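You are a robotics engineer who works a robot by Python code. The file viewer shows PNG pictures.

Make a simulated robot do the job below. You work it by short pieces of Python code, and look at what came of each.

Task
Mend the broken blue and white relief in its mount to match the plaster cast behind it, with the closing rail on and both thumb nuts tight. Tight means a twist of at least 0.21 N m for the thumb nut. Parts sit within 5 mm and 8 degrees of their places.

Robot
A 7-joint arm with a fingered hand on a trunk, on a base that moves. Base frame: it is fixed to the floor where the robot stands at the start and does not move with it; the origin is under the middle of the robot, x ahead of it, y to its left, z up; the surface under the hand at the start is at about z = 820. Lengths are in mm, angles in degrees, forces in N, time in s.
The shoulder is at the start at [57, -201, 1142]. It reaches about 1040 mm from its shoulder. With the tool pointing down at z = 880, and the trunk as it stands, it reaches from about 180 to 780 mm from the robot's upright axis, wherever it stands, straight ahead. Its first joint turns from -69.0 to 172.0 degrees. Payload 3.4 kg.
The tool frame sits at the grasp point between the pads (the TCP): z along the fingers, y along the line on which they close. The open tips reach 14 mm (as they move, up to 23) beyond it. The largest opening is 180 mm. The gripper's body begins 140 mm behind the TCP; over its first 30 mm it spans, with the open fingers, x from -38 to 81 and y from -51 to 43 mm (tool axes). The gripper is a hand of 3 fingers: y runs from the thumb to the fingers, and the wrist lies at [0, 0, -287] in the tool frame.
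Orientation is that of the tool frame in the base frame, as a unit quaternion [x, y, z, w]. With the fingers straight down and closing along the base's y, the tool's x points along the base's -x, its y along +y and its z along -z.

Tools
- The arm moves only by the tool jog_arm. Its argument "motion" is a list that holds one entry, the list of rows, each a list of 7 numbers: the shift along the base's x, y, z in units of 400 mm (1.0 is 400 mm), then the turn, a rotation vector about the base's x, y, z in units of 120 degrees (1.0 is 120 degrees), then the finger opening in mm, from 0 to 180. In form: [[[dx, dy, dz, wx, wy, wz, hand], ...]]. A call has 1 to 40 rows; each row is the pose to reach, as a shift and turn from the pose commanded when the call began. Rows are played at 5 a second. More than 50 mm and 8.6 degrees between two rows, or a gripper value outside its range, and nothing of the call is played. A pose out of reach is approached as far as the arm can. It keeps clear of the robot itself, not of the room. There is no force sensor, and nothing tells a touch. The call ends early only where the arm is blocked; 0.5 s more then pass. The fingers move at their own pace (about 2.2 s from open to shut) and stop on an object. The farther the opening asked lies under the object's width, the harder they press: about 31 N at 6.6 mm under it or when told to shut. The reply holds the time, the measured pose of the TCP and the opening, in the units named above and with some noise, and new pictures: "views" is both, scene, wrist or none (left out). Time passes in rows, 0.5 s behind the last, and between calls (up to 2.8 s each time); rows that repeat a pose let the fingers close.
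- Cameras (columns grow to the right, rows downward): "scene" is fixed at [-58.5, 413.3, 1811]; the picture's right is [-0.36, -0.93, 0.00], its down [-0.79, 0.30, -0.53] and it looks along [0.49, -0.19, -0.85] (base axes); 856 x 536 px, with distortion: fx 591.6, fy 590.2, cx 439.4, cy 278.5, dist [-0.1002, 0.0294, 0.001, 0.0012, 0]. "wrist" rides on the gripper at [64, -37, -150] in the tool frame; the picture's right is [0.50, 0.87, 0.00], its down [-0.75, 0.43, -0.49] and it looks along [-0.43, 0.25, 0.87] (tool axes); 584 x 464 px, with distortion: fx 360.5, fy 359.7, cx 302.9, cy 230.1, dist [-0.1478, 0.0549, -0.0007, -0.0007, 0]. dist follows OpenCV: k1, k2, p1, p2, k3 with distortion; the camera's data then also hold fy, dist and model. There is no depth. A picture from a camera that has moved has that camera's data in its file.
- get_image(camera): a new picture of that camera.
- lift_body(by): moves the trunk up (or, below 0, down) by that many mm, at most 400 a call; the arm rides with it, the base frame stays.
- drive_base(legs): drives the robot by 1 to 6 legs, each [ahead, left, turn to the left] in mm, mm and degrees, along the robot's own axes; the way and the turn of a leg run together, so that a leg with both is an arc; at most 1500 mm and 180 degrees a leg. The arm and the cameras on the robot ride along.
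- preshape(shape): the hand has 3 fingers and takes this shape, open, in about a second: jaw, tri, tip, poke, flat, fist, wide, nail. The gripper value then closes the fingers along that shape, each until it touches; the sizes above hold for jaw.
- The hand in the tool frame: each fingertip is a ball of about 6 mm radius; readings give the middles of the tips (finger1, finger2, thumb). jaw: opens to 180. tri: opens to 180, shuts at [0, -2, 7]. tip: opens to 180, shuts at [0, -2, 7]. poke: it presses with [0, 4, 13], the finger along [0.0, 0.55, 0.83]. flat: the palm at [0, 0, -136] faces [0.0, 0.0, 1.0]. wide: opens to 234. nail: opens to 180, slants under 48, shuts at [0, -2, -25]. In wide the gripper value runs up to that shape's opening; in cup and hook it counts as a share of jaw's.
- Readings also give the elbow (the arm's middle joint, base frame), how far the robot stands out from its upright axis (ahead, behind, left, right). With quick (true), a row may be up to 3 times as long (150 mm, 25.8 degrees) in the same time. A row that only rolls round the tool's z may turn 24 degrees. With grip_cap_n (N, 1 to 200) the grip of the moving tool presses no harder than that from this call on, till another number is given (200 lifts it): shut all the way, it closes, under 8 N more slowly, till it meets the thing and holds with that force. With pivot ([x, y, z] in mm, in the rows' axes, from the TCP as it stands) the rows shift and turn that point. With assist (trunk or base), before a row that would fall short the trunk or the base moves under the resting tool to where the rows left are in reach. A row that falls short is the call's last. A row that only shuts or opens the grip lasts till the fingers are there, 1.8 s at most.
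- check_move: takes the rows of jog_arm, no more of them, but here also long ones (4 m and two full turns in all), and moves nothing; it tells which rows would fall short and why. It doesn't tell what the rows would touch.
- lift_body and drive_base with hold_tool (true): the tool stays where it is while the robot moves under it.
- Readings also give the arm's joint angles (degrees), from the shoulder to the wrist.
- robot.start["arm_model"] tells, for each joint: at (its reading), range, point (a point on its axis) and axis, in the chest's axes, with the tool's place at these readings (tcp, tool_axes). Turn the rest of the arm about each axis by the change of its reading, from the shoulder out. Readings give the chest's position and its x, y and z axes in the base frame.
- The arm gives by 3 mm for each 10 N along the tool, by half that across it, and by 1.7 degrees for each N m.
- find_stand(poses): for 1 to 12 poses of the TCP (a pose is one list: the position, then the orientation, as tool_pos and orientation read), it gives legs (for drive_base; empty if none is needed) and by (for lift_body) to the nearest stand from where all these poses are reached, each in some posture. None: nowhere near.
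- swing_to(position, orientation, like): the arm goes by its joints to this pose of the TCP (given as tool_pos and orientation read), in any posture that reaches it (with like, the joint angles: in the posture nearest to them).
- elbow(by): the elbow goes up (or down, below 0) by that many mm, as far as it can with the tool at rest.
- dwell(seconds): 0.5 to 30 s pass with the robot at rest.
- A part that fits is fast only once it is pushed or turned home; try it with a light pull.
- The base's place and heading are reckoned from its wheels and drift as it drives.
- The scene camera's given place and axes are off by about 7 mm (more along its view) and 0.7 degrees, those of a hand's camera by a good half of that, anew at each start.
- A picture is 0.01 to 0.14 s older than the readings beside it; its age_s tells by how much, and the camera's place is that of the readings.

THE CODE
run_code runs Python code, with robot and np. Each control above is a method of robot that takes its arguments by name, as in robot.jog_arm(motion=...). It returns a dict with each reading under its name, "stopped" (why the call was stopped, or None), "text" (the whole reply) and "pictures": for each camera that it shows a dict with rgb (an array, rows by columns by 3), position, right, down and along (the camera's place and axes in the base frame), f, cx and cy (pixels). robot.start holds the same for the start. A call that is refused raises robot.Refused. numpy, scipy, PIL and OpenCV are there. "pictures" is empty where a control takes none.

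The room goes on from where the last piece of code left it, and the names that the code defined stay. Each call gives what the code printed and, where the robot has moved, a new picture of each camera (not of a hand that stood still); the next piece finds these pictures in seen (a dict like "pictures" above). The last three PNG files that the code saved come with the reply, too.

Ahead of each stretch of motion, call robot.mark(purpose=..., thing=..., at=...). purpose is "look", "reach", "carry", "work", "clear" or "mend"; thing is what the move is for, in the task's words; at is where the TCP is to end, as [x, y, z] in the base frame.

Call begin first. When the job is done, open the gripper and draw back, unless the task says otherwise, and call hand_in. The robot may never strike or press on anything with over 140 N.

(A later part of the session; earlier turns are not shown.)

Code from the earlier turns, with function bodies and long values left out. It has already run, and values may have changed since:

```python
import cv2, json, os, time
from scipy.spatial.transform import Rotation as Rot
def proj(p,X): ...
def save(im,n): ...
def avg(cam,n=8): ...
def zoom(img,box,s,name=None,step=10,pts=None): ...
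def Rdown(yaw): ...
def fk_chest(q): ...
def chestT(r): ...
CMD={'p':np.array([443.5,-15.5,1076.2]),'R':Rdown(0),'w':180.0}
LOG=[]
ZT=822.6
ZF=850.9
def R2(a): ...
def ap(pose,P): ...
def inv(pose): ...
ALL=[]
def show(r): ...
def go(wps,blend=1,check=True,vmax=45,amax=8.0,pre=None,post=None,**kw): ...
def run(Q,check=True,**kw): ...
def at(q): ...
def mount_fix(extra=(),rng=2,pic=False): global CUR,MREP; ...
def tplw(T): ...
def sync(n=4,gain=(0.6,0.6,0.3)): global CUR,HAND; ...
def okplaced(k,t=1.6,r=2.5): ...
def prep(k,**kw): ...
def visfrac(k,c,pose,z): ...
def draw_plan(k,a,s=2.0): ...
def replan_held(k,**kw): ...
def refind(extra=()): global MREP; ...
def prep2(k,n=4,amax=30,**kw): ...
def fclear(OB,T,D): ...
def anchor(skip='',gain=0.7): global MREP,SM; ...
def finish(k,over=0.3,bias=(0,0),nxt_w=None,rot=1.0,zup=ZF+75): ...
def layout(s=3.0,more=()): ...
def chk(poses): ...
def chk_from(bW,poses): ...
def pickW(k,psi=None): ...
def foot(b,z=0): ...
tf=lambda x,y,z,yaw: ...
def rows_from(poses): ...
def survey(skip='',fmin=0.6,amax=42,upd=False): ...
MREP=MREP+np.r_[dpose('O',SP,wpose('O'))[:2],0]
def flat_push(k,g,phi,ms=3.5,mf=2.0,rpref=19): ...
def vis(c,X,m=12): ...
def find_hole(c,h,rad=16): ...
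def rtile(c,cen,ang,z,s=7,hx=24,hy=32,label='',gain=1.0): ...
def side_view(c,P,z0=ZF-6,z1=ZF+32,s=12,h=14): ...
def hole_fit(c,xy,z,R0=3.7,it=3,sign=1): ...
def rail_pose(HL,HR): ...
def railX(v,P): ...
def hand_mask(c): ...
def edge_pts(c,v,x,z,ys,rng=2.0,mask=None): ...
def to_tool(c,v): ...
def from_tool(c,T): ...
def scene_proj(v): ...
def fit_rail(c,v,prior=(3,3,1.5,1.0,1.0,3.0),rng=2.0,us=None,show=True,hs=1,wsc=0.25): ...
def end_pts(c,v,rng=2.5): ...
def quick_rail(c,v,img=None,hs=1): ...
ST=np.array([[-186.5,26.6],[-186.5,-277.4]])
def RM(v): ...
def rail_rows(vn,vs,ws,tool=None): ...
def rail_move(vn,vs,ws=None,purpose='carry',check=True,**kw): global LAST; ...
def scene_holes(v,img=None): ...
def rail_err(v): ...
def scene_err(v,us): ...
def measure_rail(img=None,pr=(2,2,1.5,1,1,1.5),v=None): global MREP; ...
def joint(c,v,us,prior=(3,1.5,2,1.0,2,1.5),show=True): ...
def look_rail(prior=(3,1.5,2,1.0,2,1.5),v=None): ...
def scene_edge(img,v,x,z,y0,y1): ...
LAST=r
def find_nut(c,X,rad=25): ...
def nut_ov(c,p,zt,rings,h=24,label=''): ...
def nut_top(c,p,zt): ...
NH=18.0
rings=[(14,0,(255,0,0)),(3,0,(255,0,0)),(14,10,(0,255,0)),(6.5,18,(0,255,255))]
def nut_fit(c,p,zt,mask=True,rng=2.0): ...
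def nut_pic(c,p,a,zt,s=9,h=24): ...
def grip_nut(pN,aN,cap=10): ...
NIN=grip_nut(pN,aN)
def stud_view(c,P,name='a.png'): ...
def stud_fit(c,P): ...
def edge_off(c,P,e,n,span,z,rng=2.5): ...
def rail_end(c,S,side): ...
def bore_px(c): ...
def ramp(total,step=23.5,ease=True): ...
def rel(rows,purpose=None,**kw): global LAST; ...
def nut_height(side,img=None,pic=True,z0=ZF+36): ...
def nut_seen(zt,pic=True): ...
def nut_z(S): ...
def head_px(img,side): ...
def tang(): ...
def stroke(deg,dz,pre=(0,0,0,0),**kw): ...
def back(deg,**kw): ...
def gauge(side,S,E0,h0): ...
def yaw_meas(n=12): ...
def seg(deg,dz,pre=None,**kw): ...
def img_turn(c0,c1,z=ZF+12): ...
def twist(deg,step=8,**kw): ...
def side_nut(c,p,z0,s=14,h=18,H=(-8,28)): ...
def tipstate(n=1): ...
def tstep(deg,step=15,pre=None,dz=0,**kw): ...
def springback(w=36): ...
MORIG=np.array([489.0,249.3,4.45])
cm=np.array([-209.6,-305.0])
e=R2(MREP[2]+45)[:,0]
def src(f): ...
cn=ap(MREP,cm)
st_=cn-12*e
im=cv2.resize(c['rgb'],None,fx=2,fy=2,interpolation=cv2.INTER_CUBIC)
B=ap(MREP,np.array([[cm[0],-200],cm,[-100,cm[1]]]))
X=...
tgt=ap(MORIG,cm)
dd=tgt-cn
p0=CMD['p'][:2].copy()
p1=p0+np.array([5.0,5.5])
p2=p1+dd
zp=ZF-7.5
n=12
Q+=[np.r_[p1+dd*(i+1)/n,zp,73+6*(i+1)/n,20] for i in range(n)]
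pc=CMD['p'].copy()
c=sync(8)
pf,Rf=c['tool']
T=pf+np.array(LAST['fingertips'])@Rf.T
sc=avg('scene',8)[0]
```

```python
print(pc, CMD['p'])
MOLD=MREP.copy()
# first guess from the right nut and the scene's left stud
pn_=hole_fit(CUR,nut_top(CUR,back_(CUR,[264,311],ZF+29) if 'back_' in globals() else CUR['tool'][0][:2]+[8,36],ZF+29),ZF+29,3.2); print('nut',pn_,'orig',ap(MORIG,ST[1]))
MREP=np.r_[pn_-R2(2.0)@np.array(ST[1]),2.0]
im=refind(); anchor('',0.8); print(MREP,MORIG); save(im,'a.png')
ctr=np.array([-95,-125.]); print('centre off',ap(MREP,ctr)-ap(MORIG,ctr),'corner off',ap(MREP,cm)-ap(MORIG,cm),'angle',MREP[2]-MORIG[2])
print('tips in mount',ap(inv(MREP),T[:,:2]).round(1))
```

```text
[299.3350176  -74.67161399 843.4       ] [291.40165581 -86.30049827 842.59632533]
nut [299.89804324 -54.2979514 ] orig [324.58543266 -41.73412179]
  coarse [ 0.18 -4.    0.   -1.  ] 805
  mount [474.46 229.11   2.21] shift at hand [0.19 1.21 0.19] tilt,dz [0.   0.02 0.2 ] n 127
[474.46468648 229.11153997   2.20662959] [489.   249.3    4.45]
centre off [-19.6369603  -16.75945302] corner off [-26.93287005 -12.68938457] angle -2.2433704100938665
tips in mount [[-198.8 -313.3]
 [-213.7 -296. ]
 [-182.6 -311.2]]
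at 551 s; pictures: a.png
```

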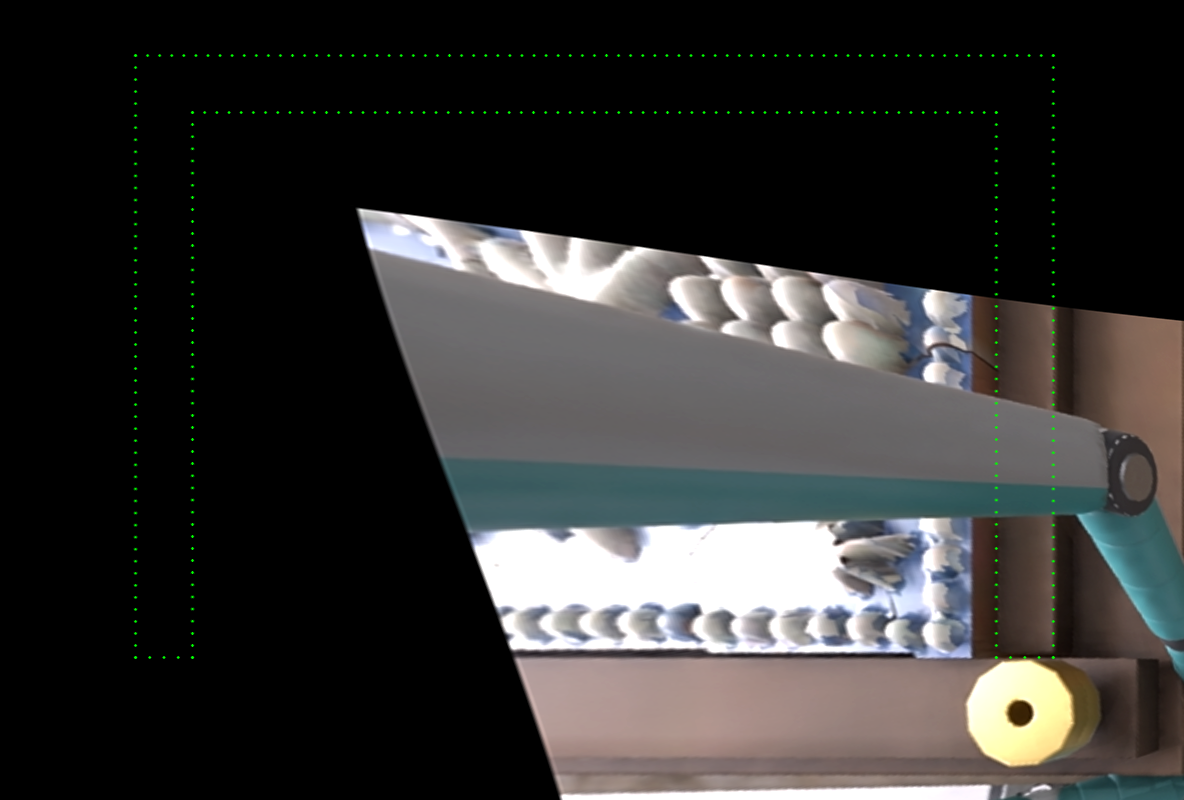

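```python
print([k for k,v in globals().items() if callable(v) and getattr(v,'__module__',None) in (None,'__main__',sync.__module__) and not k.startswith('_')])
print(LAST['text'])
print(robot.start['arm_model'])
for r in LOG[-22:]: print(r['time_s'],r['tool_pos'],r['width'],r['joint angles'],r['fingertips'])
```

```text
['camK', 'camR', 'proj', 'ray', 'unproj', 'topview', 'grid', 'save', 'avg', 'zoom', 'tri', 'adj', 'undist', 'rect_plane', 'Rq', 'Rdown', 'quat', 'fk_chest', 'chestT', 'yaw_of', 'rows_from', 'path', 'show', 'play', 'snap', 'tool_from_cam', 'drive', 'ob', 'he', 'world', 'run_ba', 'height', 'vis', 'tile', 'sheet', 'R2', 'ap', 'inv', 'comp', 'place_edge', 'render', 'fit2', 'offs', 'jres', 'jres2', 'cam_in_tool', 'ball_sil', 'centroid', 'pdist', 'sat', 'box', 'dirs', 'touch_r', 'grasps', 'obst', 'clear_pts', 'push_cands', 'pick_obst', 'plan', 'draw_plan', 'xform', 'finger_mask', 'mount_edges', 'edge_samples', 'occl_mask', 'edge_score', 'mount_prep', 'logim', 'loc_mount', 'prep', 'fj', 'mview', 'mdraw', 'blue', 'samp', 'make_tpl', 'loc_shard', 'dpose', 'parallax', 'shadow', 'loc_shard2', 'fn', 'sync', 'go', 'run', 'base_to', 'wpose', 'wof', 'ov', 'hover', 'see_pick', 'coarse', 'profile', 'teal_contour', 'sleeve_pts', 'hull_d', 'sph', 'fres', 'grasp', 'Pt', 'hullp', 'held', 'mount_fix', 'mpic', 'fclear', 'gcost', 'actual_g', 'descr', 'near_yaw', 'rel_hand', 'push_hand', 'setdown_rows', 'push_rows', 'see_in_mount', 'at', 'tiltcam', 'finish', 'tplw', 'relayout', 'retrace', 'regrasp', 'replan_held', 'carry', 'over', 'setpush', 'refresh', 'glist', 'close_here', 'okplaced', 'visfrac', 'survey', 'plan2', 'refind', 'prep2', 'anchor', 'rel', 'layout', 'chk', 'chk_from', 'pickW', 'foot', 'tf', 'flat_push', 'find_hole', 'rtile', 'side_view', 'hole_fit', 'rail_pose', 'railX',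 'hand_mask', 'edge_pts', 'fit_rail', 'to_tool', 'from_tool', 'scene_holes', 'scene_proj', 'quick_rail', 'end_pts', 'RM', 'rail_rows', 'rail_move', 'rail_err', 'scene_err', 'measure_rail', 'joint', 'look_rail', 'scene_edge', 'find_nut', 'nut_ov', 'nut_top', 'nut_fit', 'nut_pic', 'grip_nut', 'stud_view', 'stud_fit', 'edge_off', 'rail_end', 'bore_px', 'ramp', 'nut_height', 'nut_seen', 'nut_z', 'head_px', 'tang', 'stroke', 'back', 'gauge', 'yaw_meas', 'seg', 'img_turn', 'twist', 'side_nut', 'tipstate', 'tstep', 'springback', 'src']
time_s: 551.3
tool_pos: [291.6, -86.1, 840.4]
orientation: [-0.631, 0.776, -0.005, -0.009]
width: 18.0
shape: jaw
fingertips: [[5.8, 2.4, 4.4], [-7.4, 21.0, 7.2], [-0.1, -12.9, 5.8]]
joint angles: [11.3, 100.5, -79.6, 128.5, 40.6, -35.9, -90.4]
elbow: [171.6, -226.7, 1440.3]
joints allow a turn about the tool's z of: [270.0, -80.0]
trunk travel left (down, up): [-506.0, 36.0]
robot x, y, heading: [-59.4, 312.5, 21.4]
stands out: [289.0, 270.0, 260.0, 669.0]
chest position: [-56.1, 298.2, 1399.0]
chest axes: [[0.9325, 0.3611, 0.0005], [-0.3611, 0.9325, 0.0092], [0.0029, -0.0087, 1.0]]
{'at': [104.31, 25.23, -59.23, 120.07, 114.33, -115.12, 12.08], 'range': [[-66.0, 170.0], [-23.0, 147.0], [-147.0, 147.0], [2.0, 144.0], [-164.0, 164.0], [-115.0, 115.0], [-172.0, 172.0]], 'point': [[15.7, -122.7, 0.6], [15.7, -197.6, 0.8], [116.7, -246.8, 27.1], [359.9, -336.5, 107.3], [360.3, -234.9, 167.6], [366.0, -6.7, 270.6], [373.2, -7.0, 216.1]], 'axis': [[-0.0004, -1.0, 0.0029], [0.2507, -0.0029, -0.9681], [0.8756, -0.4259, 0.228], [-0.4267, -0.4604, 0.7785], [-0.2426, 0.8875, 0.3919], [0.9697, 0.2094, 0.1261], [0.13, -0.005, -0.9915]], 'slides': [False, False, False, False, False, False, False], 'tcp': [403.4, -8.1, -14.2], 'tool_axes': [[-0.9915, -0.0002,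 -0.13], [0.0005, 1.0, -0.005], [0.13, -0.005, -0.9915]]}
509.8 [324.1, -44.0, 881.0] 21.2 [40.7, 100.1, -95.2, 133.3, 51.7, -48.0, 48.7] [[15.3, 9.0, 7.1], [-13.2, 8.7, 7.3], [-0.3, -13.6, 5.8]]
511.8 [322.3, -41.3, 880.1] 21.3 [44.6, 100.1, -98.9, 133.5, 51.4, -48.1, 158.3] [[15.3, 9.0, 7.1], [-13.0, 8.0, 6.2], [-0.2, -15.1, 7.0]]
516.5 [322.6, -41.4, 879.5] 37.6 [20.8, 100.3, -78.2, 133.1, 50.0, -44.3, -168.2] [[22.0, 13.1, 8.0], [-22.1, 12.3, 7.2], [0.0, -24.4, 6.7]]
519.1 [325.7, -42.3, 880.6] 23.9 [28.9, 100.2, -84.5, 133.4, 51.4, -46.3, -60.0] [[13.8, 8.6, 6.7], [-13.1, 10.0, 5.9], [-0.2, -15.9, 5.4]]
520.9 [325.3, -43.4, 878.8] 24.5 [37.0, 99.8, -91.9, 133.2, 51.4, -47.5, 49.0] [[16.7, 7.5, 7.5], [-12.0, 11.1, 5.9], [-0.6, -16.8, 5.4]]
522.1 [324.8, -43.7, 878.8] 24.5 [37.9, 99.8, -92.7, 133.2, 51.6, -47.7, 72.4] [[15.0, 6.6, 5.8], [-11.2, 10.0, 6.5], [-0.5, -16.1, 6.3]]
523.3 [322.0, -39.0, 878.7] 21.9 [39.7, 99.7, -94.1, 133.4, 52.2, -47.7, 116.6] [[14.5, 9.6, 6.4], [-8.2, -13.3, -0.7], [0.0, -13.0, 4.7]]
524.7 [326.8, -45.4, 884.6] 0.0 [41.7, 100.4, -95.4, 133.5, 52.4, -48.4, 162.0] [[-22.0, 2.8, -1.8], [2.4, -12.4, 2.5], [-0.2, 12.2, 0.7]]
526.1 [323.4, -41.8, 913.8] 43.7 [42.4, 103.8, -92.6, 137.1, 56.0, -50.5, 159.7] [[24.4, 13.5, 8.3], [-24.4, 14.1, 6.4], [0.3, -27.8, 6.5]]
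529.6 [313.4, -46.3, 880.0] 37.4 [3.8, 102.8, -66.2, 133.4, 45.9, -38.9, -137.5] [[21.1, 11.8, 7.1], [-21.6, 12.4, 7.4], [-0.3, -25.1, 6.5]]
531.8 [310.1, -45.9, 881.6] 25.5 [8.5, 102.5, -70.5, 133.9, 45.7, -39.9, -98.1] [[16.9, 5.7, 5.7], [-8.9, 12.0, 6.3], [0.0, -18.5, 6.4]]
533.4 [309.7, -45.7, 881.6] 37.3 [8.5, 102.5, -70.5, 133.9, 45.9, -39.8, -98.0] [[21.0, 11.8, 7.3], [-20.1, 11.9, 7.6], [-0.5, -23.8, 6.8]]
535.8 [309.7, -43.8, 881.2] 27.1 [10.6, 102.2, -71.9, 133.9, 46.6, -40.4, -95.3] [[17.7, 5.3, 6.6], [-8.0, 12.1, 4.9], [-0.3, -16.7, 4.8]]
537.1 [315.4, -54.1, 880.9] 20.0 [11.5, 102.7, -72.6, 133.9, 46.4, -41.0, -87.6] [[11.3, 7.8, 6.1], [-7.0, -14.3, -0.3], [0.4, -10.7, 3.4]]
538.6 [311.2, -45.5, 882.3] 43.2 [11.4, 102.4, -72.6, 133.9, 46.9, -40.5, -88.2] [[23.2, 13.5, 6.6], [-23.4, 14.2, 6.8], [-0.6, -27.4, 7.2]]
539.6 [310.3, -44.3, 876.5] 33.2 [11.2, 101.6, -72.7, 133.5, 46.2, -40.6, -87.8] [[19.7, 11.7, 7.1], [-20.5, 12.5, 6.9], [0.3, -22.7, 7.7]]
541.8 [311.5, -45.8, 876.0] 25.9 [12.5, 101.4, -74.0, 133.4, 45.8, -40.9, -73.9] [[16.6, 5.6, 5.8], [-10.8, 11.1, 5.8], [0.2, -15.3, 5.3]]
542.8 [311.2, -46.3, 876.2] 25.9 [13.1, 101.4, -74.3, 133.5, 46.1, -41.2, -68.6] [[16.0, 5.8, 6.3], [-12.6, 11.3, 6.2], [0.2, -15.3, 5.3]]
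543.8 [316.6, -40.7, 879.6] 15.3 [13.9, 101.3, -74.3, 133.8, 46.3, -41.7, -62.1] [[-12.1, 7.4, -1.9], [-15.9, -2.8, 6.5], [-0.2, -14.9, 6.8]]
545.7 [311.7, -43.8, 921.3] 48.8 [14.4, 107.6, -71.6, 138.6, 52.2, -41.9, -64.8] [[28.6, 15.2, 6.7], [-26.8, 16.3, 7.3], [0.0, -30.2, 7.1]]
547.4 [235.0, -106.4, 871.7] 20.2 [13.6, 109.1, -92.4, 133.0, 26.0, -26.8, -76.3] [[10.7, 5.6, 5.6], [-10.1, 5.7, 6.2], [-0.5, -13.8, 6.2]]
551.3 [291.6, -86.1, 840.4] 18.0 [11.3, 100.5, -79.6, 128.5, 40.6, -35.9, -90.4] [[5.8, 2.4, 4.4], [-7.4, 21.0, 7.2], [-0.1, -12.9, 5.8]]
at 551 s; pictures: none, as the robot has not moved
```

```python
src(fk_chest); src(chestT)
for r in LOG[-14:]:
    A=np.array(r['chest axes']); 
    o=fk_chest(np.array(r['joint angles']))
    p=np.array(r['chest position'])+A.T@np.array(o[0])
    print(r['time_s'],r['tool_pos'],r['chest position'],A[2],round(np.degrees(np.arctan2(A[0,1],A[0,0])),2),r['robot x, y, heading'],'fk-tcp',(p-r['tool_pos']).round(1))
rr=[robot.get_image(camera='wrist') for _ in range(3)]
print(rr[0].keys())
```

```text
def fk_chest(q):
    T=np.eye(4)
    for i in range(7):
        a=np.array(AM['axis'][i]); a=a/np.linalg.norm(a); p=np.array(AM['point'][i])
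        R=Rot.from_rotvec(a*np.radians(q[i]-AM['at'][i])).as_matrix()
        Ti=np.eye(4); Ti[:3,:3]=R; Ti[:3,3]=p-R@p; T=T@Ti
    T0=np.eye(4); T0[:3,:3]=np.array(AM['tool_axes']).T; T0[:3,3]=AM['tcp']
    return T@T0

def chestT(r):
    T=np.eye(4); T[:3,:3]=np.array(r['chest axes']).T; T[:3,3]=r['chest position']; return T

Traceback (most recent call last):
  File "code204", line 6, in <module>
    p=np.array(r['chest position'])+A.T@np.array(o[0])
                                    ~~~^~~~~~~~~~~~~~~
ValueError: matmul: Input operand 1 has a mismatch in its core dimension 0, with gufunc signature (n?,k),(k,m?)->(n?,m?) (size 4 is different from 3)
at 551 s; pictures: none, as the robot has not moved
```

```python
for r in LOG[-14:]:
    A=np.array(r['chest axes']); p=(chestT(r)@fk_chest(np.array(r['joint angles'])))[:3,3]
    print(r['time_s'],r['tool_pos'],r['chest position'],A[2],round(np.degrees(np.arctan2(A[0,1],A[0,0])),2),r['robot x, y, heading'],'fk-tcp',(p-r['tool_pos']).round(1))
r=LOG[-1]; q=np.array(r['joint angles']); T0=chestT(r)@fk_chest(q); J=[]
for i in range(7):
    d=np.zeros(7); d[i]=0.01; T1=chestT(r)@fk_chest(q+d); J.append(np.r_[(T1[:3,3]-T0[:3,3])/np.radians(0.01)/1000,Rot.from_matrix(T1[:3,:3]@T0[:3,:3].T).as_rotvec()/np.radians(0.01)])
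J=np.array(J).T; print(J.round(3))
r=robot.start; q=np.array(r['joint angles']); T0=chestT(r)@fk_chest(q); J0=[]
for i in range(7):
    d=np.zeros(7); d[i]=0.01; T1=chestT(r)@fk_chest(q+d); J0.append(np.r_[(T1[:3,3]-T0[:3,3])/np.radians(0.01)/1000,Rot.from_matrix(T1[:3,:3]@T0[:3,:3].T).as_rotvec()/np.radians(0.01)])
J0=np.array(J0).T; print(J0.round(3), T0.round(2))
```

```text
526.1 [323.4, -41.8, 913.8] [-55.6, 302.7, 1400.7] [ 0.0036 -0.005   1.    ] 21.17 [-59.5, 312.6, 21.4] fk-tcp [-3.8 -0.2  2.8]
529.6 [313.4, -46.3, 880.0] [-54.5, 303.2, 1403.1] [ 0.0037 -0.005   1.    ] 21.17 [-59.4, 312.5, 21.4] fk-tcp [-2.8  1.   2. ]
531.8 [310.1, -45.9, 881.6] [-54.3, 302.8, 1403.1] [ 0.0038 -0.0053  1.    ] 21.17 [-59.4, 312.6, 21.4] fk-tcp [-2.2  0.7  1.1]
533.4 [309.7, -45.7, 881.6] [-54.7, 303.0, 1403.1] [ 0.0036 -0.0051  1.    ] 21.17 [-59.5, 312.6, 21.4] fk-tcp [-2.7  1.1  1.1]
535.8 [309.7, -43.8, 881.2] [-55.1, 304.3, 1403.3] [ 0.0038 -0.0048  1.    ] 21.17 [-59.4, 312.6, 21.4] fk-tcp [-1.8  1.5  2.2]
537.1 [315.4, -54.1, 880.9] [-53.3, 297.8, 1402.0] [ 0.0051 -0.0089  0.9999] 21.16 [-59.5, 312.7, 21.4] fk-tcp [-3.8  0.1  2.3]
538.6 [311.2, -45.5, 882.3] [-54.9, 303.0, 1404.0] [ 0.0037 -0.0052  1.    ] 21.17 [-59.4, 312.5, 21.4] fk-tcp [-3.3 -0.4  2.6]
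539.6 [310.3, -44.3, 876.5] [-55.0, 303.1, 1404.1] [ 0.0036 -0.0052  1.    ] 21.17 [-59.4, 312.6, 21.4] fk-tcp [-2.7  0.8  3.8]
541.8 [311.5, -45.8, 876.0] [-54.7, 302.4, 1403.3] [ 0.0042 -0.0057  1.    ] 21.17 [-59.4, 312.6, 21.4] fk-tcp [-3.7  0.8  2.2]
542.8 [311.2, -46.3, 876.2] [-54.9, 302.4, 1403.7] [ 0.0044 -0.0063  1.    ] 21.16 [-59.4, 312.5, 21.4] fk-tcp [-3.2  1.8  3.1]
543.8 [316.6, -40.7, 879.6] [-52.9, 303.0, 1402.8] [ 0.0051 -0.0051  1.    ] 21.19 [-59.4, 312.7, 21.4] fk-tcp [-3.1  0.2  1.6]
545.7 [311.7, -43.8, 921.3] [-55.0, 302.8, 1403.0] [ 0.0036 -0.0051  1.    ] 21.16 [-59.6, 312.5, 21.4] fk-tcp [-3.8 -0.6  2.6]
547.4 [235.0, -106.4, 871.7] [-55.1, 303.5, 1399.2] [ 0.0034 -0.0052  1.    ] 21.16 [-59.5, 312.5, 21.4] fk-tcp [-2.5  1.7  1. ]
551.3 [291.6, -86.1, 840.4] [-56.1, 298.2, 1399.0] [ 0.0029 -0.0087  1.    ] 21.17 [-59.4, 312.5, 21.4] fk-tcp [-3.   1.   1.7]
[[ 0.517  0.155  0.553 -0.273 -0.176  0.06   0.   ]
 [ 0.199 -0.56   0.223  0.552 -0.018  0.281  0.   ]
 [ 0.168  0.278  0.175  0.088 -0.038 -0.006 -0.   ]
 [ 0.361 -0.914  0.321  0.855  0.119  0.978 -0.005]
 [-0.933 -0.352 -0.931  0.363  0.558 -0.21  -0.019]
 [-0.006 -0.2    0.172  0.371 -0.821 -0.    -1.   ]]
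[[ 0.064  0.189  0.005 -0.213 -0.26  -0.06   0.   ]
 [-0.    -0.372  0.1   -0.018 -0.027  0.281 -0.   ]
 [ 0.383  0.024  0.334 -0.094 -0.061 -0.001  0.   ]
 [-0.     0.125  0.898 -0.324 -0.192  0.978  0.004]
 [-1.    -0.    -0.426 -0.463  0.886  0.21  -0.001]
 [ 0.    -0.992  0.113  0.825  0.422  0.003 -1.   ]] [[-1.00000e+00 -0.00000e+00  0.00000e+00  4.39120e+02]
 [-0.00000e+00  1.00000e+00 -0.00000e+00 -1.21500e+01]
 [-0.00000e+00 -0.00000e+00 -1.00000e+00  1.07806e+03]
 [ 0.00000e+00  0.00000e+00  0.00000e+00  1.00000e+00]]
at 551 s; pictures: none, as the robot has not moved
```

```python
CMD.update(p=pc.copy(),yaw=79.0,R=Rdown(79.0))
v=np.array([28.0,12.2]); p1=pc[:2].copy(); p2=p1+v
robot.mark(purpose='mend',thing='mount',at=at(np.r_[p2,zp]))
n=7; Q=[np.r_[p1+v*(i+1)/n,zp,79+3.5*(i+1)/n,20] for i in range(n)]
run(Q); pc=CMD['p'].copy(); yc=CMD['yaw']
c=sync(8); print(LAST['fingertips'],LAST['width'],LAST['chest axes'][2]); CMD.update(p=pc.copy(),yaw=yc,R=Rdown(yc))
pf,Rf=c['tool']; T=pf+np.array(LAST['fingertips'])@Rf.T
pn_=hole_fit(CUR,nut_top(CUR,pf[:2]+[8,32],ZF+29),ZF+29,3.2); print('nut',pn_,'orig',ap(MORIG,ST[1]))
MREP=np.r_[pn_-R2(5.5)@np.array(ST[1]),5.5]
im=refind(); print(MREP,MORIG); save(im,'a.png')
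print('centre off',ap(MREP,ctr)-ap(MORIG,ctr),'corner off',ap(MREP,cm)-ap(MORIG,cm),'angle',MREP[2]-MORIG[2])
print('tips in mount',ap(inv(MREP),T[:,:2]).round(1),T[:,2].round(1))
```

```text
t 553.3 pos [318.0, -72.6, 839.8] w 18.1 q [12, 98, -75, 127, 47, -40, -98] 
  sync [318.1 -73.1 842.5] 82.15 err [ -9.3 -10.7  -2.9] -0.6 tilt [-0.52 -0.8 ]
[[12.0, 8.5, 7.2], [-9.2, 22.8, 8.0], [-0.5, -12.4, 7.4]] 18.1 [0.0026, -0.0087, 1.0]
nut [322.26994289 -40.51850616] orig [324.58543266 -41.73412179]
  coarse [ 0.174 -2.     0.    -1.   ] 797
  mount [481.77 251.53   5.22] shift at hand [ 0.01 -0.01  0.03] tilt,dz [0.01 0.02 0.12] n 131
[481.76589872 251.53301798   5.2211422 ] [489.   249.3    4.45]
centre off [-5.44994982  1.10079323] corner off [-2.9059584  -0.23188698] angle 0.7711421977506356
tips in mount [[-203.6 -318.3]
 [-212.8 -294.4]
 [-180.5 -310.8]] [835.6 834.5 835. ]
at 553 s; pictures: scene, wrist, a.png
```

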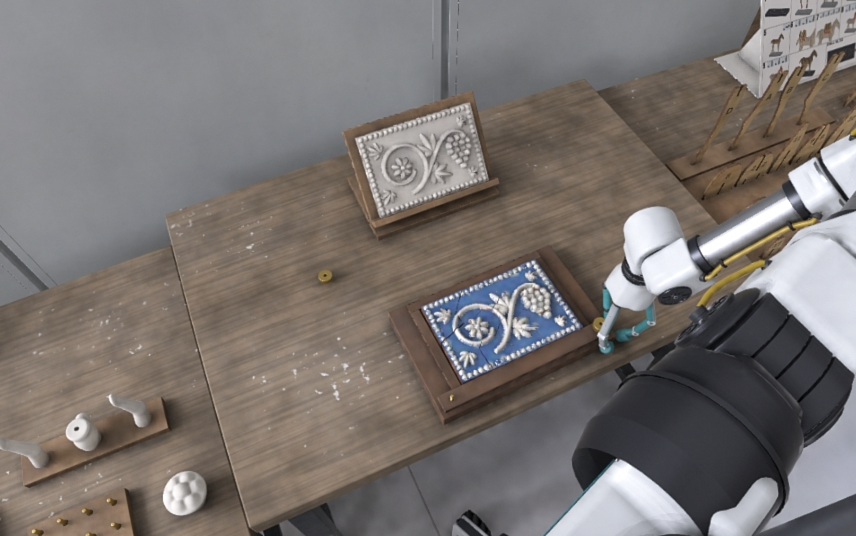

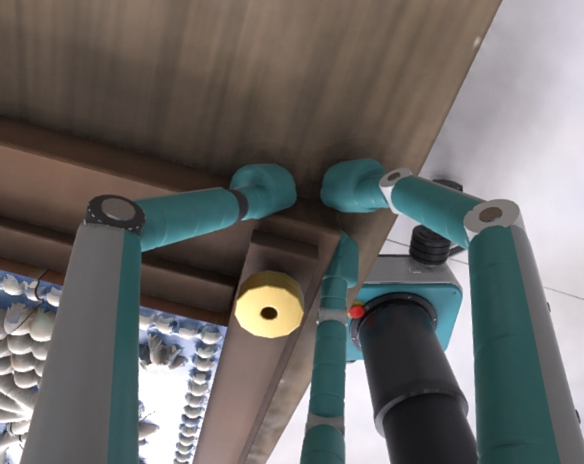

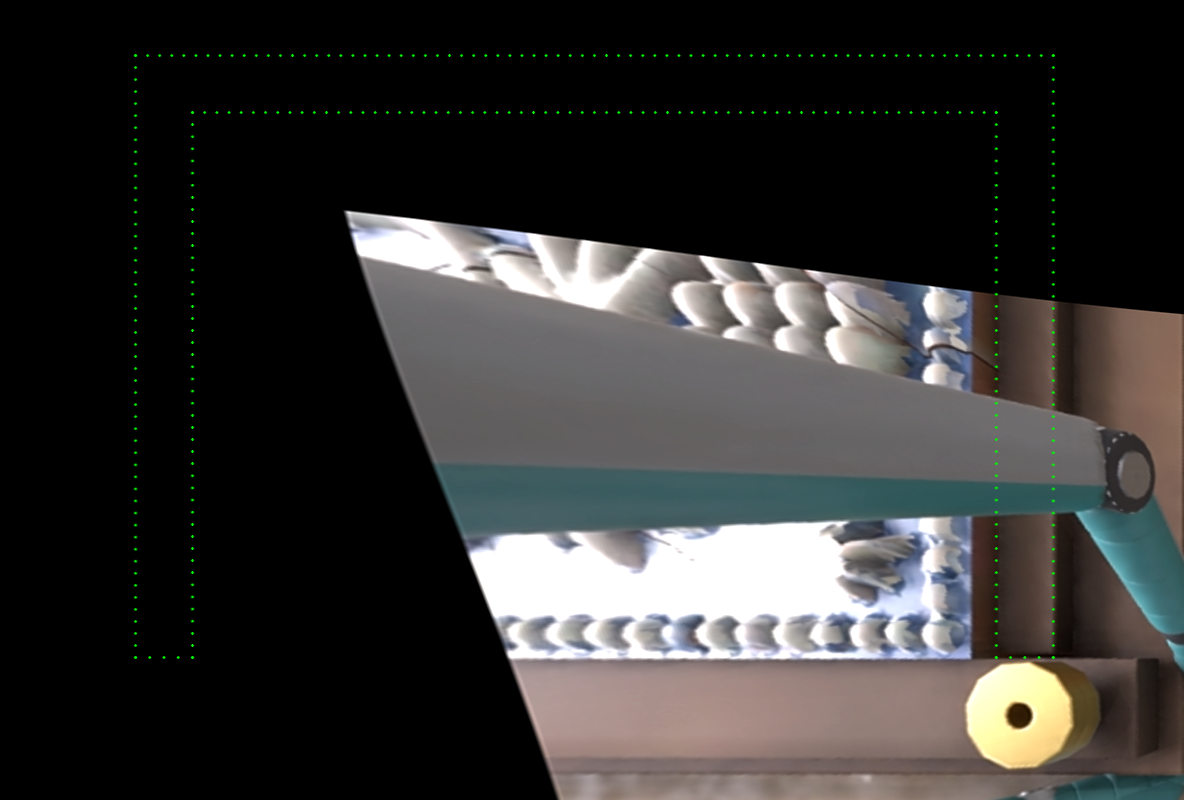

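```python
pb=pc[:2]+np.array([-28,-16]); pn=np.array([632.,391.])
wps=[(np.r_[pb,875],yc,20),(np.r_[pb+[6,8],935],yc+4,24),(np.r_[500,320,935],118,48),(np.r_[pn,905],130,48),(np.r_[pn,ZT+58],130,48)]
print(chk([np.r_[p,y] for p,y,w in wps]))
robot.mark(purpose='clear',thing='mount',at=at(np.r_[pb,935]))
run([np.r_[pc[:2]+(pb-pc[:2])*0.5,zp,yc,20],np.r_[pb,zp+1,yc,20],np.r_[pb,zp+14,yc,20],np.r_[pb,zp+45,yc,20]])
robot.mark(purpose='reach',thing='thumb nut',at=at(np.r_[pn,ZT+58]))
go(wps[1:],grip_cap_n=10)
c=sync(8)
pN,aN=nut_fit(c,nut_top(c,find_nut(c,np.r_[pn,ZT+NH]),ZT+NH),ZT+NH); print(pN,aN,nut_fit.r,nut_fit.rms,nut_fit.n)
save(np.hstack([nut_pic(c,pN,aN,ZT+NH)[:400,16:416],nut_ov(c,pN,ZT+NH,rings)]),'a.png')
sc=avg('scene',12)[0]; zoom(sc['rgb'],(380,230,650,440),4.5,'b.png',step=0)
```

```text
every row is in reach
fingertips at the last pose, as now bent (base frame): [[633.0, 377.0, 872.0], [608.0, 383.0, 871.0], [642.0, 400.0, 872.0]]
t 554.7 pos [299.8, -80.1, 888.6] w 19.1 q [15, 107, -80, 133, 46, -35, -98] 
t 558.5 pos [633.0, 391.5, 875.7] w 45.2 q [57, 22, -66, 65, 59, -86, -161] 
  sync [632.3 391.3 877. ] 129.92 err [ 0.5  0.5 -3.6] -0.1 tilt [-0.29  0.12]
[636.46646332 391.70205634] 21.4711624087631 13.244368804439762 0.0862168431211725 120
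at 558 s; pictures: scene, wrist, a.png, b.png
```

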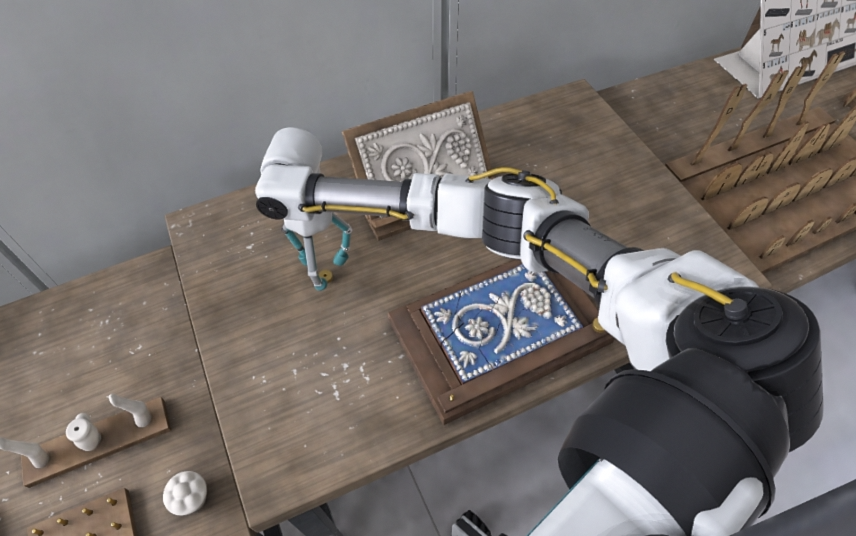

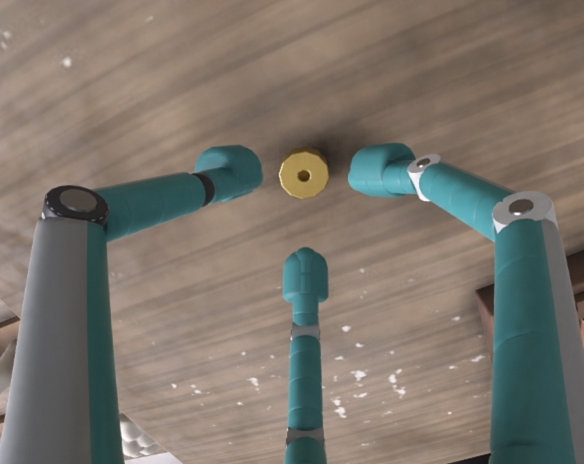

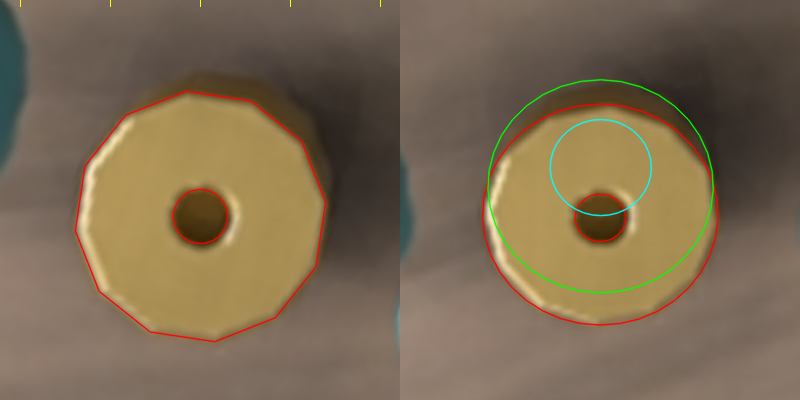

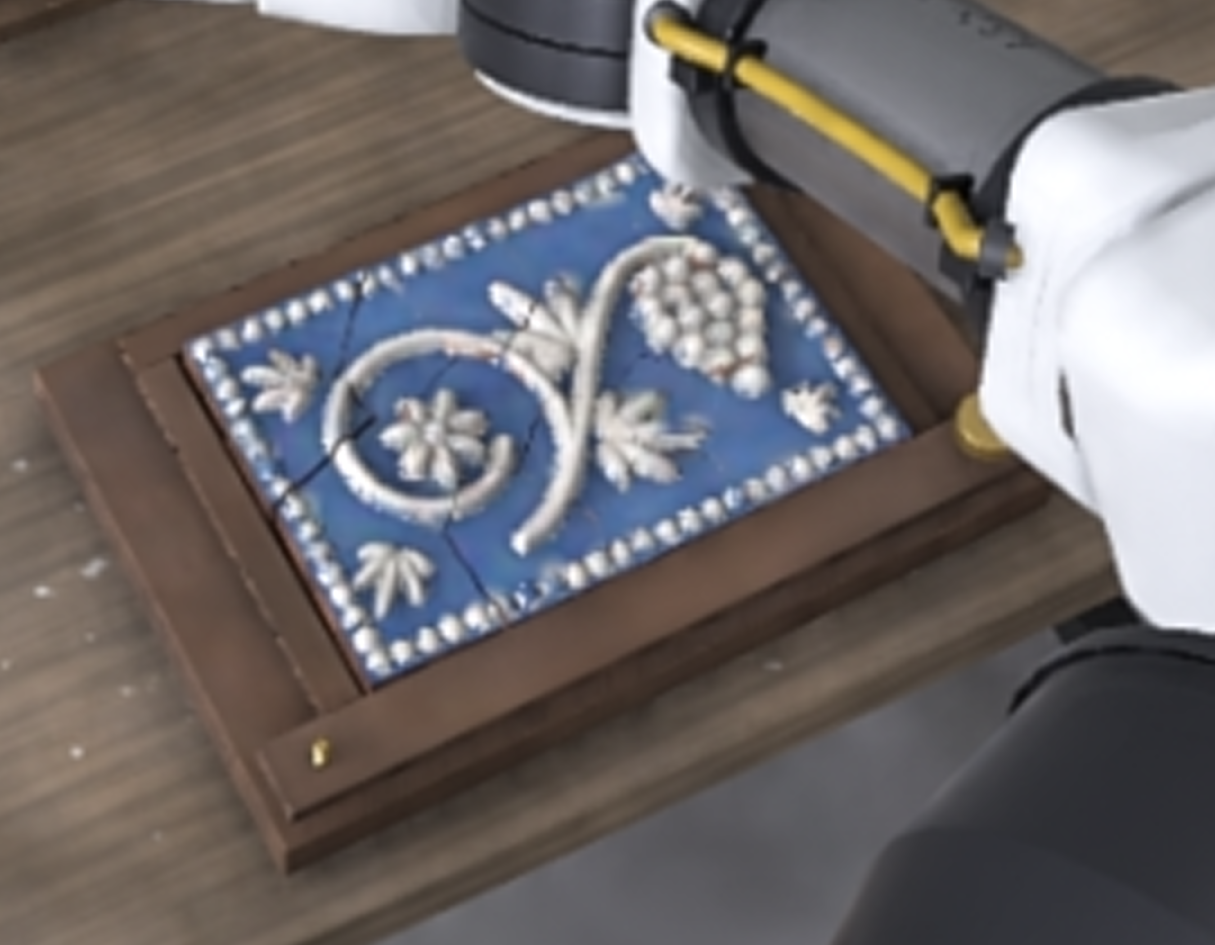

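```python
for i,cc in enumerate(ALL):
    pf=cc['tool'][0]
    if i>len(ALL)-75 and pf[0]>540: 
        try:
            p_,a_=nut_fit(cc,nut_top(cc,find_nut(cc,np.r_[pf[:2],ZT+NH]),ZT+NH),ZT+NH); print(i,pf.round(1),p_.round(1),round(a_,1),round(nut_fit.r,2),nut_fit.n,round(find_nut.area))
        except Exception as ex: print(i,pf.round(1),ex)
print(NIN, LAST['chest position'], LAST['chest axes'][2], LAST['elbow'])
```

```text
80 [721.9 434.9 839.7] [724.2 407.5] 9.4 13.52 82 1
84 [588.2 522.9 890.3] [582.4 492.2] 25.1 14.01 120 9
85 [588.8 523.6 839.3] [587.5 493.6] 21.5 13.95 120 18
96 [ 822.5 -151.9  889.8] [ 825.7 -172.9] 10.7 14.17 120 3
97 [ 823.5 -150.7  839.4] [ 829.9 -173.9] 16.1 13.47 95 5
101 [609.  147.6 923.9] [602.8 154.1] 4.7 13.52 120 0
102 [608.1 145.9 835.8] [603.7 150.7] 14.6 13.91 65 0
103 [608.  146.2 850.7] [613.5 147.8] 6.0 9.61 33 0
104 [608.1 146.6 836.1] [606.4 151. ] 17.6 13.62 120 0
105 [616.  146.  835.7] [608.3 154.8] 10.8 14.1 87 1
106 [615.7 145.4 850.9] [615.1 159.2] 14.9 13.76 84 0
107 [619.2 152.4 860.5] [638.6 132.8] 27.6 13.57 120 2
108 [621.2 153.3 835.5] [642.5 158.4] 2.1 12.85 81 1
109 [621.  152.2 850.3] [613.4 162.9] 29.4 14.29 47 0
115 [ 703.2 -183.5  880.5] [ 704.3 -182.8] 9.7 13.31 120 643
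116 [ 703.9 -182.2  841.4] [ 703.6 -182.4] 7.1 13.27 59 619
153 [632.3 391.3 877. ] [636.5 391.7] 21.5 13.24 120 631
[0.10164011 0.30112003 0.7794802 ] [-52.3, 306.6, 1402.1] [0.0052, -0.0016, 1.0] [370.8, 139.8, 1213.4]
at 558 s; pictures: none, as the robot has not moved
```

```python
def grip_nut2(pN,aN,yw,cap=10):
    y0=CMD['yaw']; zg=ZT+18.8; robot.mark(purpose='reach',thing='thumb nut',at=at(np.r_[pN,zg]))
    Q=[np.r_[pN,zg+h,y0+(yw-y0)*f,w] for h,w,f in ((31,45,0.35),(22,43,0.75),(11,40,1),(3,40,1),(0,40,1),(0,40,1))]; q=np.r_[pN,zg,yw,0]
    run(Q+[q,q],grip_cap_n=cap); c=sync(6); print(LAST['fingertips'],LAST['width'])
    p,a=nut_fit(c,nut_top(c,pN,ZT+NH),ZT+NH); print('  moved',(p-pN).round(2),round(a-aN,1),round(nut_fit.r,2),round(nut_fit.rms,2),nut_fit.n); pf,Rf=c['tool']; NIN=Rf.T@(np.r_[p,ZT+NH]-pf); print('  in tool',NIN.round(2))
    save(np.hstack([nut_pic(c,p,a,ZT+NH)[:400,16:416],nut_ov(c,p,ZT+NH,rings)]),'a.png'); return NIN
NINR=NIN.copy()
NIN=grip_nut2(pN,aN,aN+90)
```

```text
t 561.6 pos [636.4, 392.6, 842.2] w 24.5 q [55, 19, -65, 59, 55, -82, -145] 
  sync [636.5 392.  841.7] 111.53 err [0.  0.6 1. ] 0.1 tilt [ 0.18 -0.17]
[[13.1, 7.8, 7.3], [-13.9, 7.6, 7.1], [-0.3, -18.6, 6.4]] 24.5
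  moved [2.25 0.59] -2.1 13.36 0.03 55
  in tool [ 0.59 -2.16  1.1 ]
at 562 s; pictures: scene, wrist, a.png
```

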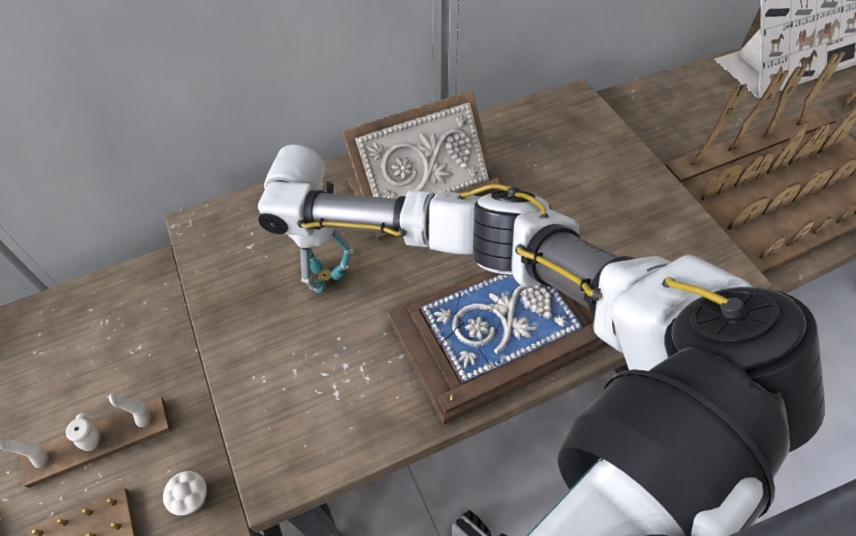

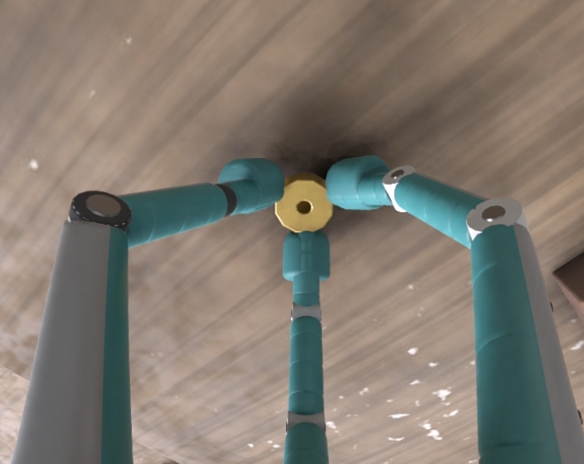

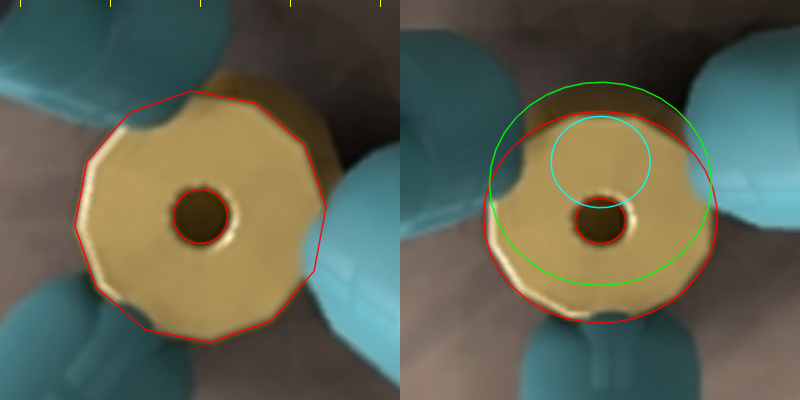

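```python
S=ap(MREP,ST[0]); print(S); y0=CMD['yaw']; p0=CMD['p'].copy(); yw=128
def tcp_for(S,yaw): return S-(Rdown(yaw)@NIN)[:2]
pt=np.r_[tcp_for(S,yw),921]
robot.mark(purpose='carry',thing='thumb nut',at=at(pt))
go([(p0+[0,0,50],y0,0),(np.r_[530,350,930],y0+4,0),(np.r_[pt[:2],930],yw,0),(pt,yw,0)],vmax=42)
c=sync(10); print(LAST['fingertips'],LAST['width'],LAST['joints allow a turn about the tool\'s z of'],LAST['elbow'])
im=refind(); anchor('',0.8); S=ap(MREP,ST[0]); print(MREP,S,bore_px(CUR)); save(im,'b.png')
stud_view(CUR,S)
```

```text
[293.61910674 261.05114108]
t 565.3 pos [290.8, 257.8, 922.5] w 23.8 q [28, 55, -66, 144, 46, -97, -119] 
  sync [291.1 258.7 921.5] 128.05 err [-0.7 -2.5  1.7] 0.1 tilt [0.14 0.09]
[[13.1, 7.8, 7.3], [-13.9, 7.6, 7.1], [-0.3, -18.6, 7.0]] 23.8 [310.0, -60.0] [258.6, -102.9, 1190.1]
  coarse [ 0.09  2.   -4.   -1.  ] 2804
  mount [484.88 249.54   4.84] shift at hand [-0.    0.01  0.02] tilt,dz [ 0.01 -0.   -0.06] n 73
[484.88053617 249.54410242   4.84025539] [296.80117493 260.31275485] [302.68 206.11]
at 565 s; pictures: scene, wrist, b.png, a.png
```

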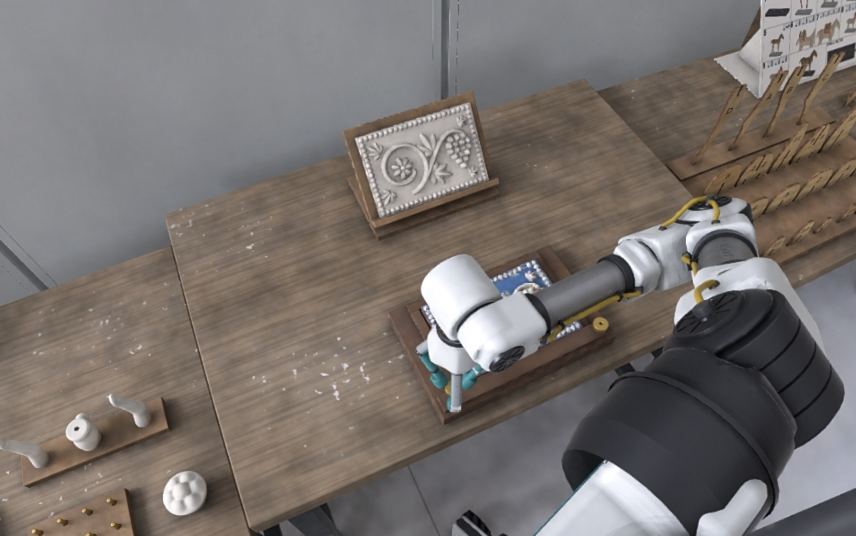

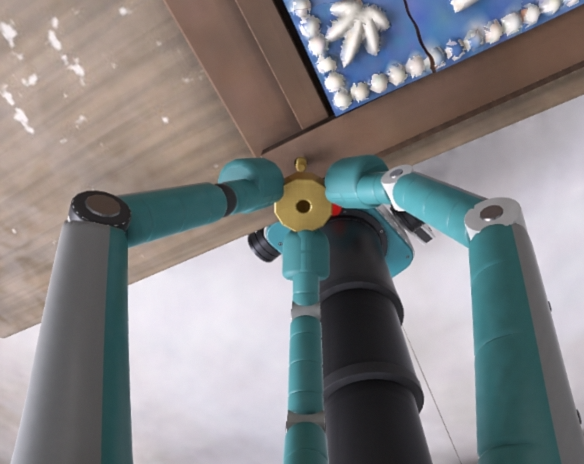

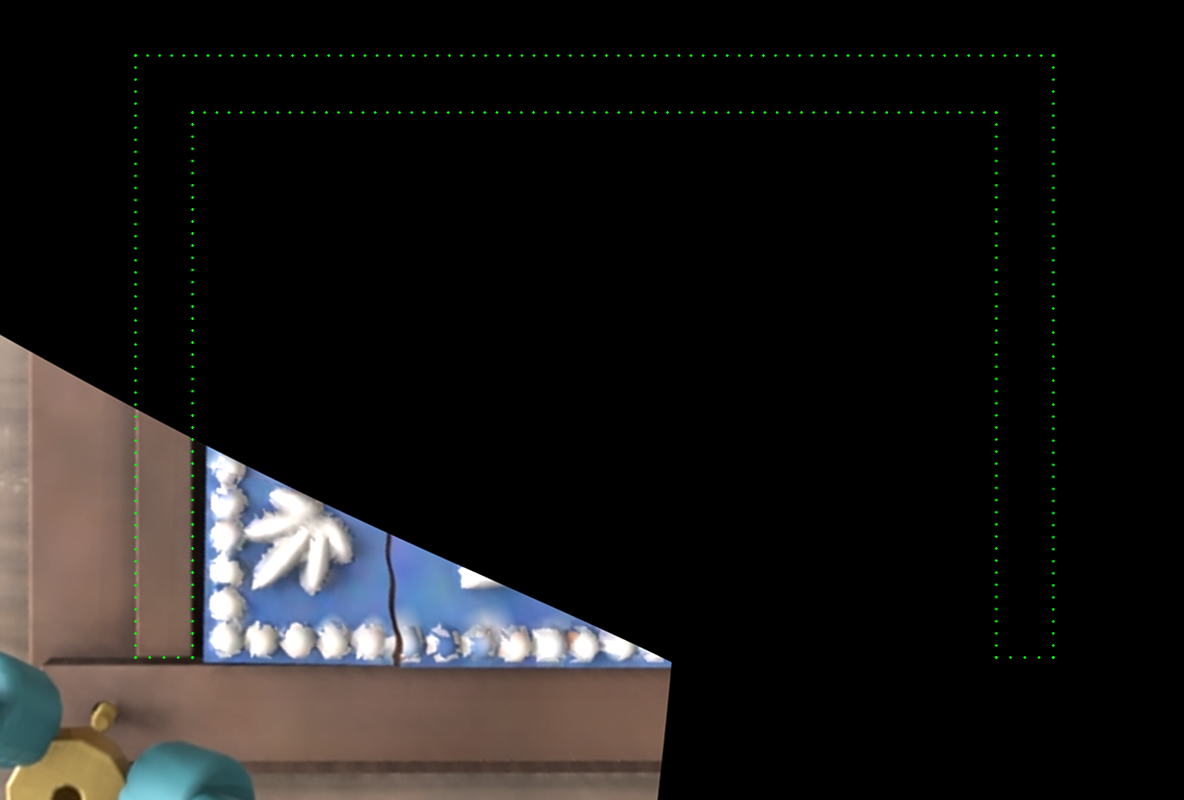

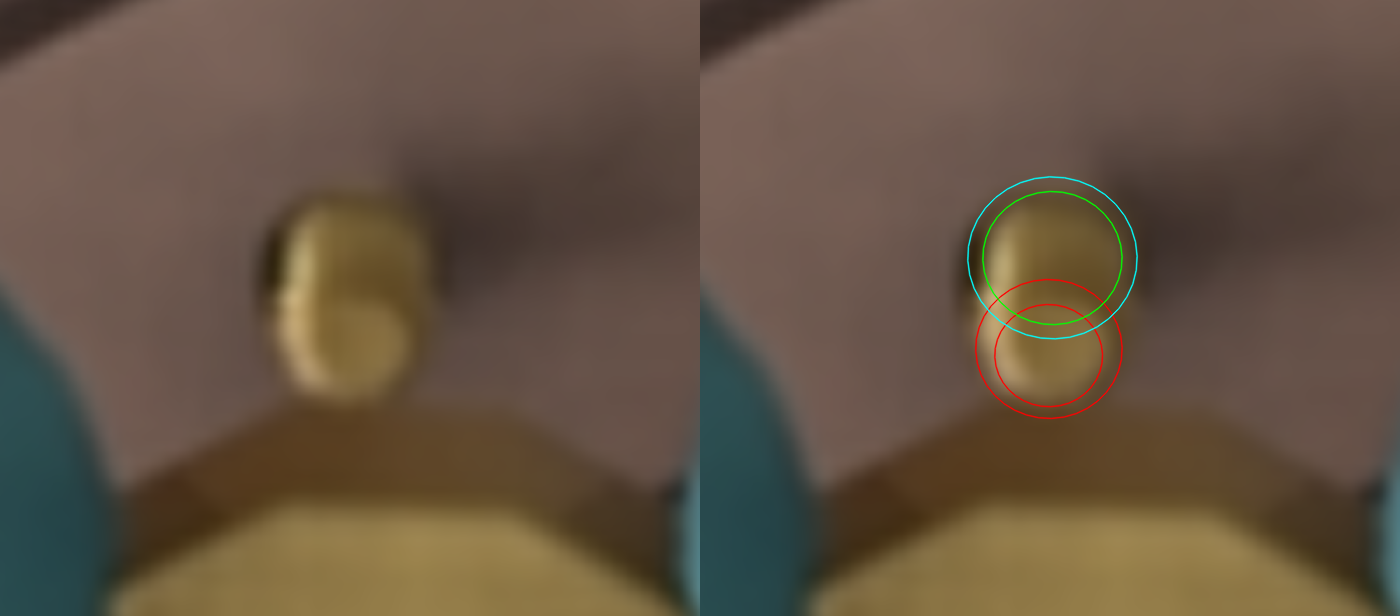

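```python
print(ALL[116]['tips'],LAST['chest position'])
S=stud_fit(CUR,S); S=stud_fit(CUR,S); E=rail_end(CUR,S,1); print(S,E); EL=E; SL0=S.copy(); ML0=MREP.copy()
yw=166; pt=np.r_[tcp_for(S,yw),ZF+46.5]; p0=CMD['p'].copy(); y0=CMD['yaw']
robot.mark(purpose='carry',thing='thumb nut',at=at(pt))
fs=[0.15,0.4,0.65,0.88,1,1]
rows_=[(*((pt-p0)[:2]*min(1,f*1.3)),(pt-p0)[2]*g,(yw-y0)*f,0) for f,g in zip(fs,[0.15,0.4,0.62,0.8,0.94,1])]
r=robot.jog_arm(motion=[[[a/400,b/400,c_/400,0.,0.,d/120,0.] for a,b,c_,d,_ in rows_]]); LOG.append(r); LAST=r; show(r)
CMD.update(p=pt.copy(),yaw=float(yw),R=Rot.from_euler('z',yw-y0,degrees=True).as_matrix()@CMD['R'])
c=sync(12); print(LAST['fingertips'],LAST['chest position'],bore_px(CUR))
E=rail_end(CUR,S,1); print(E); pf,Rf=CUR['tool']; X=pf+Rf@(NIN+[0,0,18]); print('nut bottom',X.round(2),'vs stud',(X[:2]-S).round(2),round(X[2]-ZF,2))
save(cv2.resize(c['rgb'],None,fx=2,fy=2,interpolation=cv2.INTER_CUBIC),'a.png')
```

```text
[[15.0, 8.5, 7.4], [-14.5, 9.0, 6.9], [0.5, -17.3, 6.8]] [-55.3, 306.3, 1400.5]
  stud off: sideways -0.01 width 6.66 along view 0.1
  stud off: sideways 0.01 width 6.68 along view -0.0
[296.71341906 260.36149283] {'far': (-0.4, 12, 0.02), 'near': (nan, 0, 0), 'end': (nan, 0, 0)}
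Traceback (most recent call last):
  File "code211", line 8, in <module>
    r=robot.jog_arm(motion=[[[a/400,b/400,c_/400,0.,0.,d/120,0.] for a,b,c_,d,_ in rows_]]); LOG.append(r); LAST=r; show(r)
Refused: row 2 steps farther than a row can; nothing moved
at 565 s; pictures: scene, wrist
```

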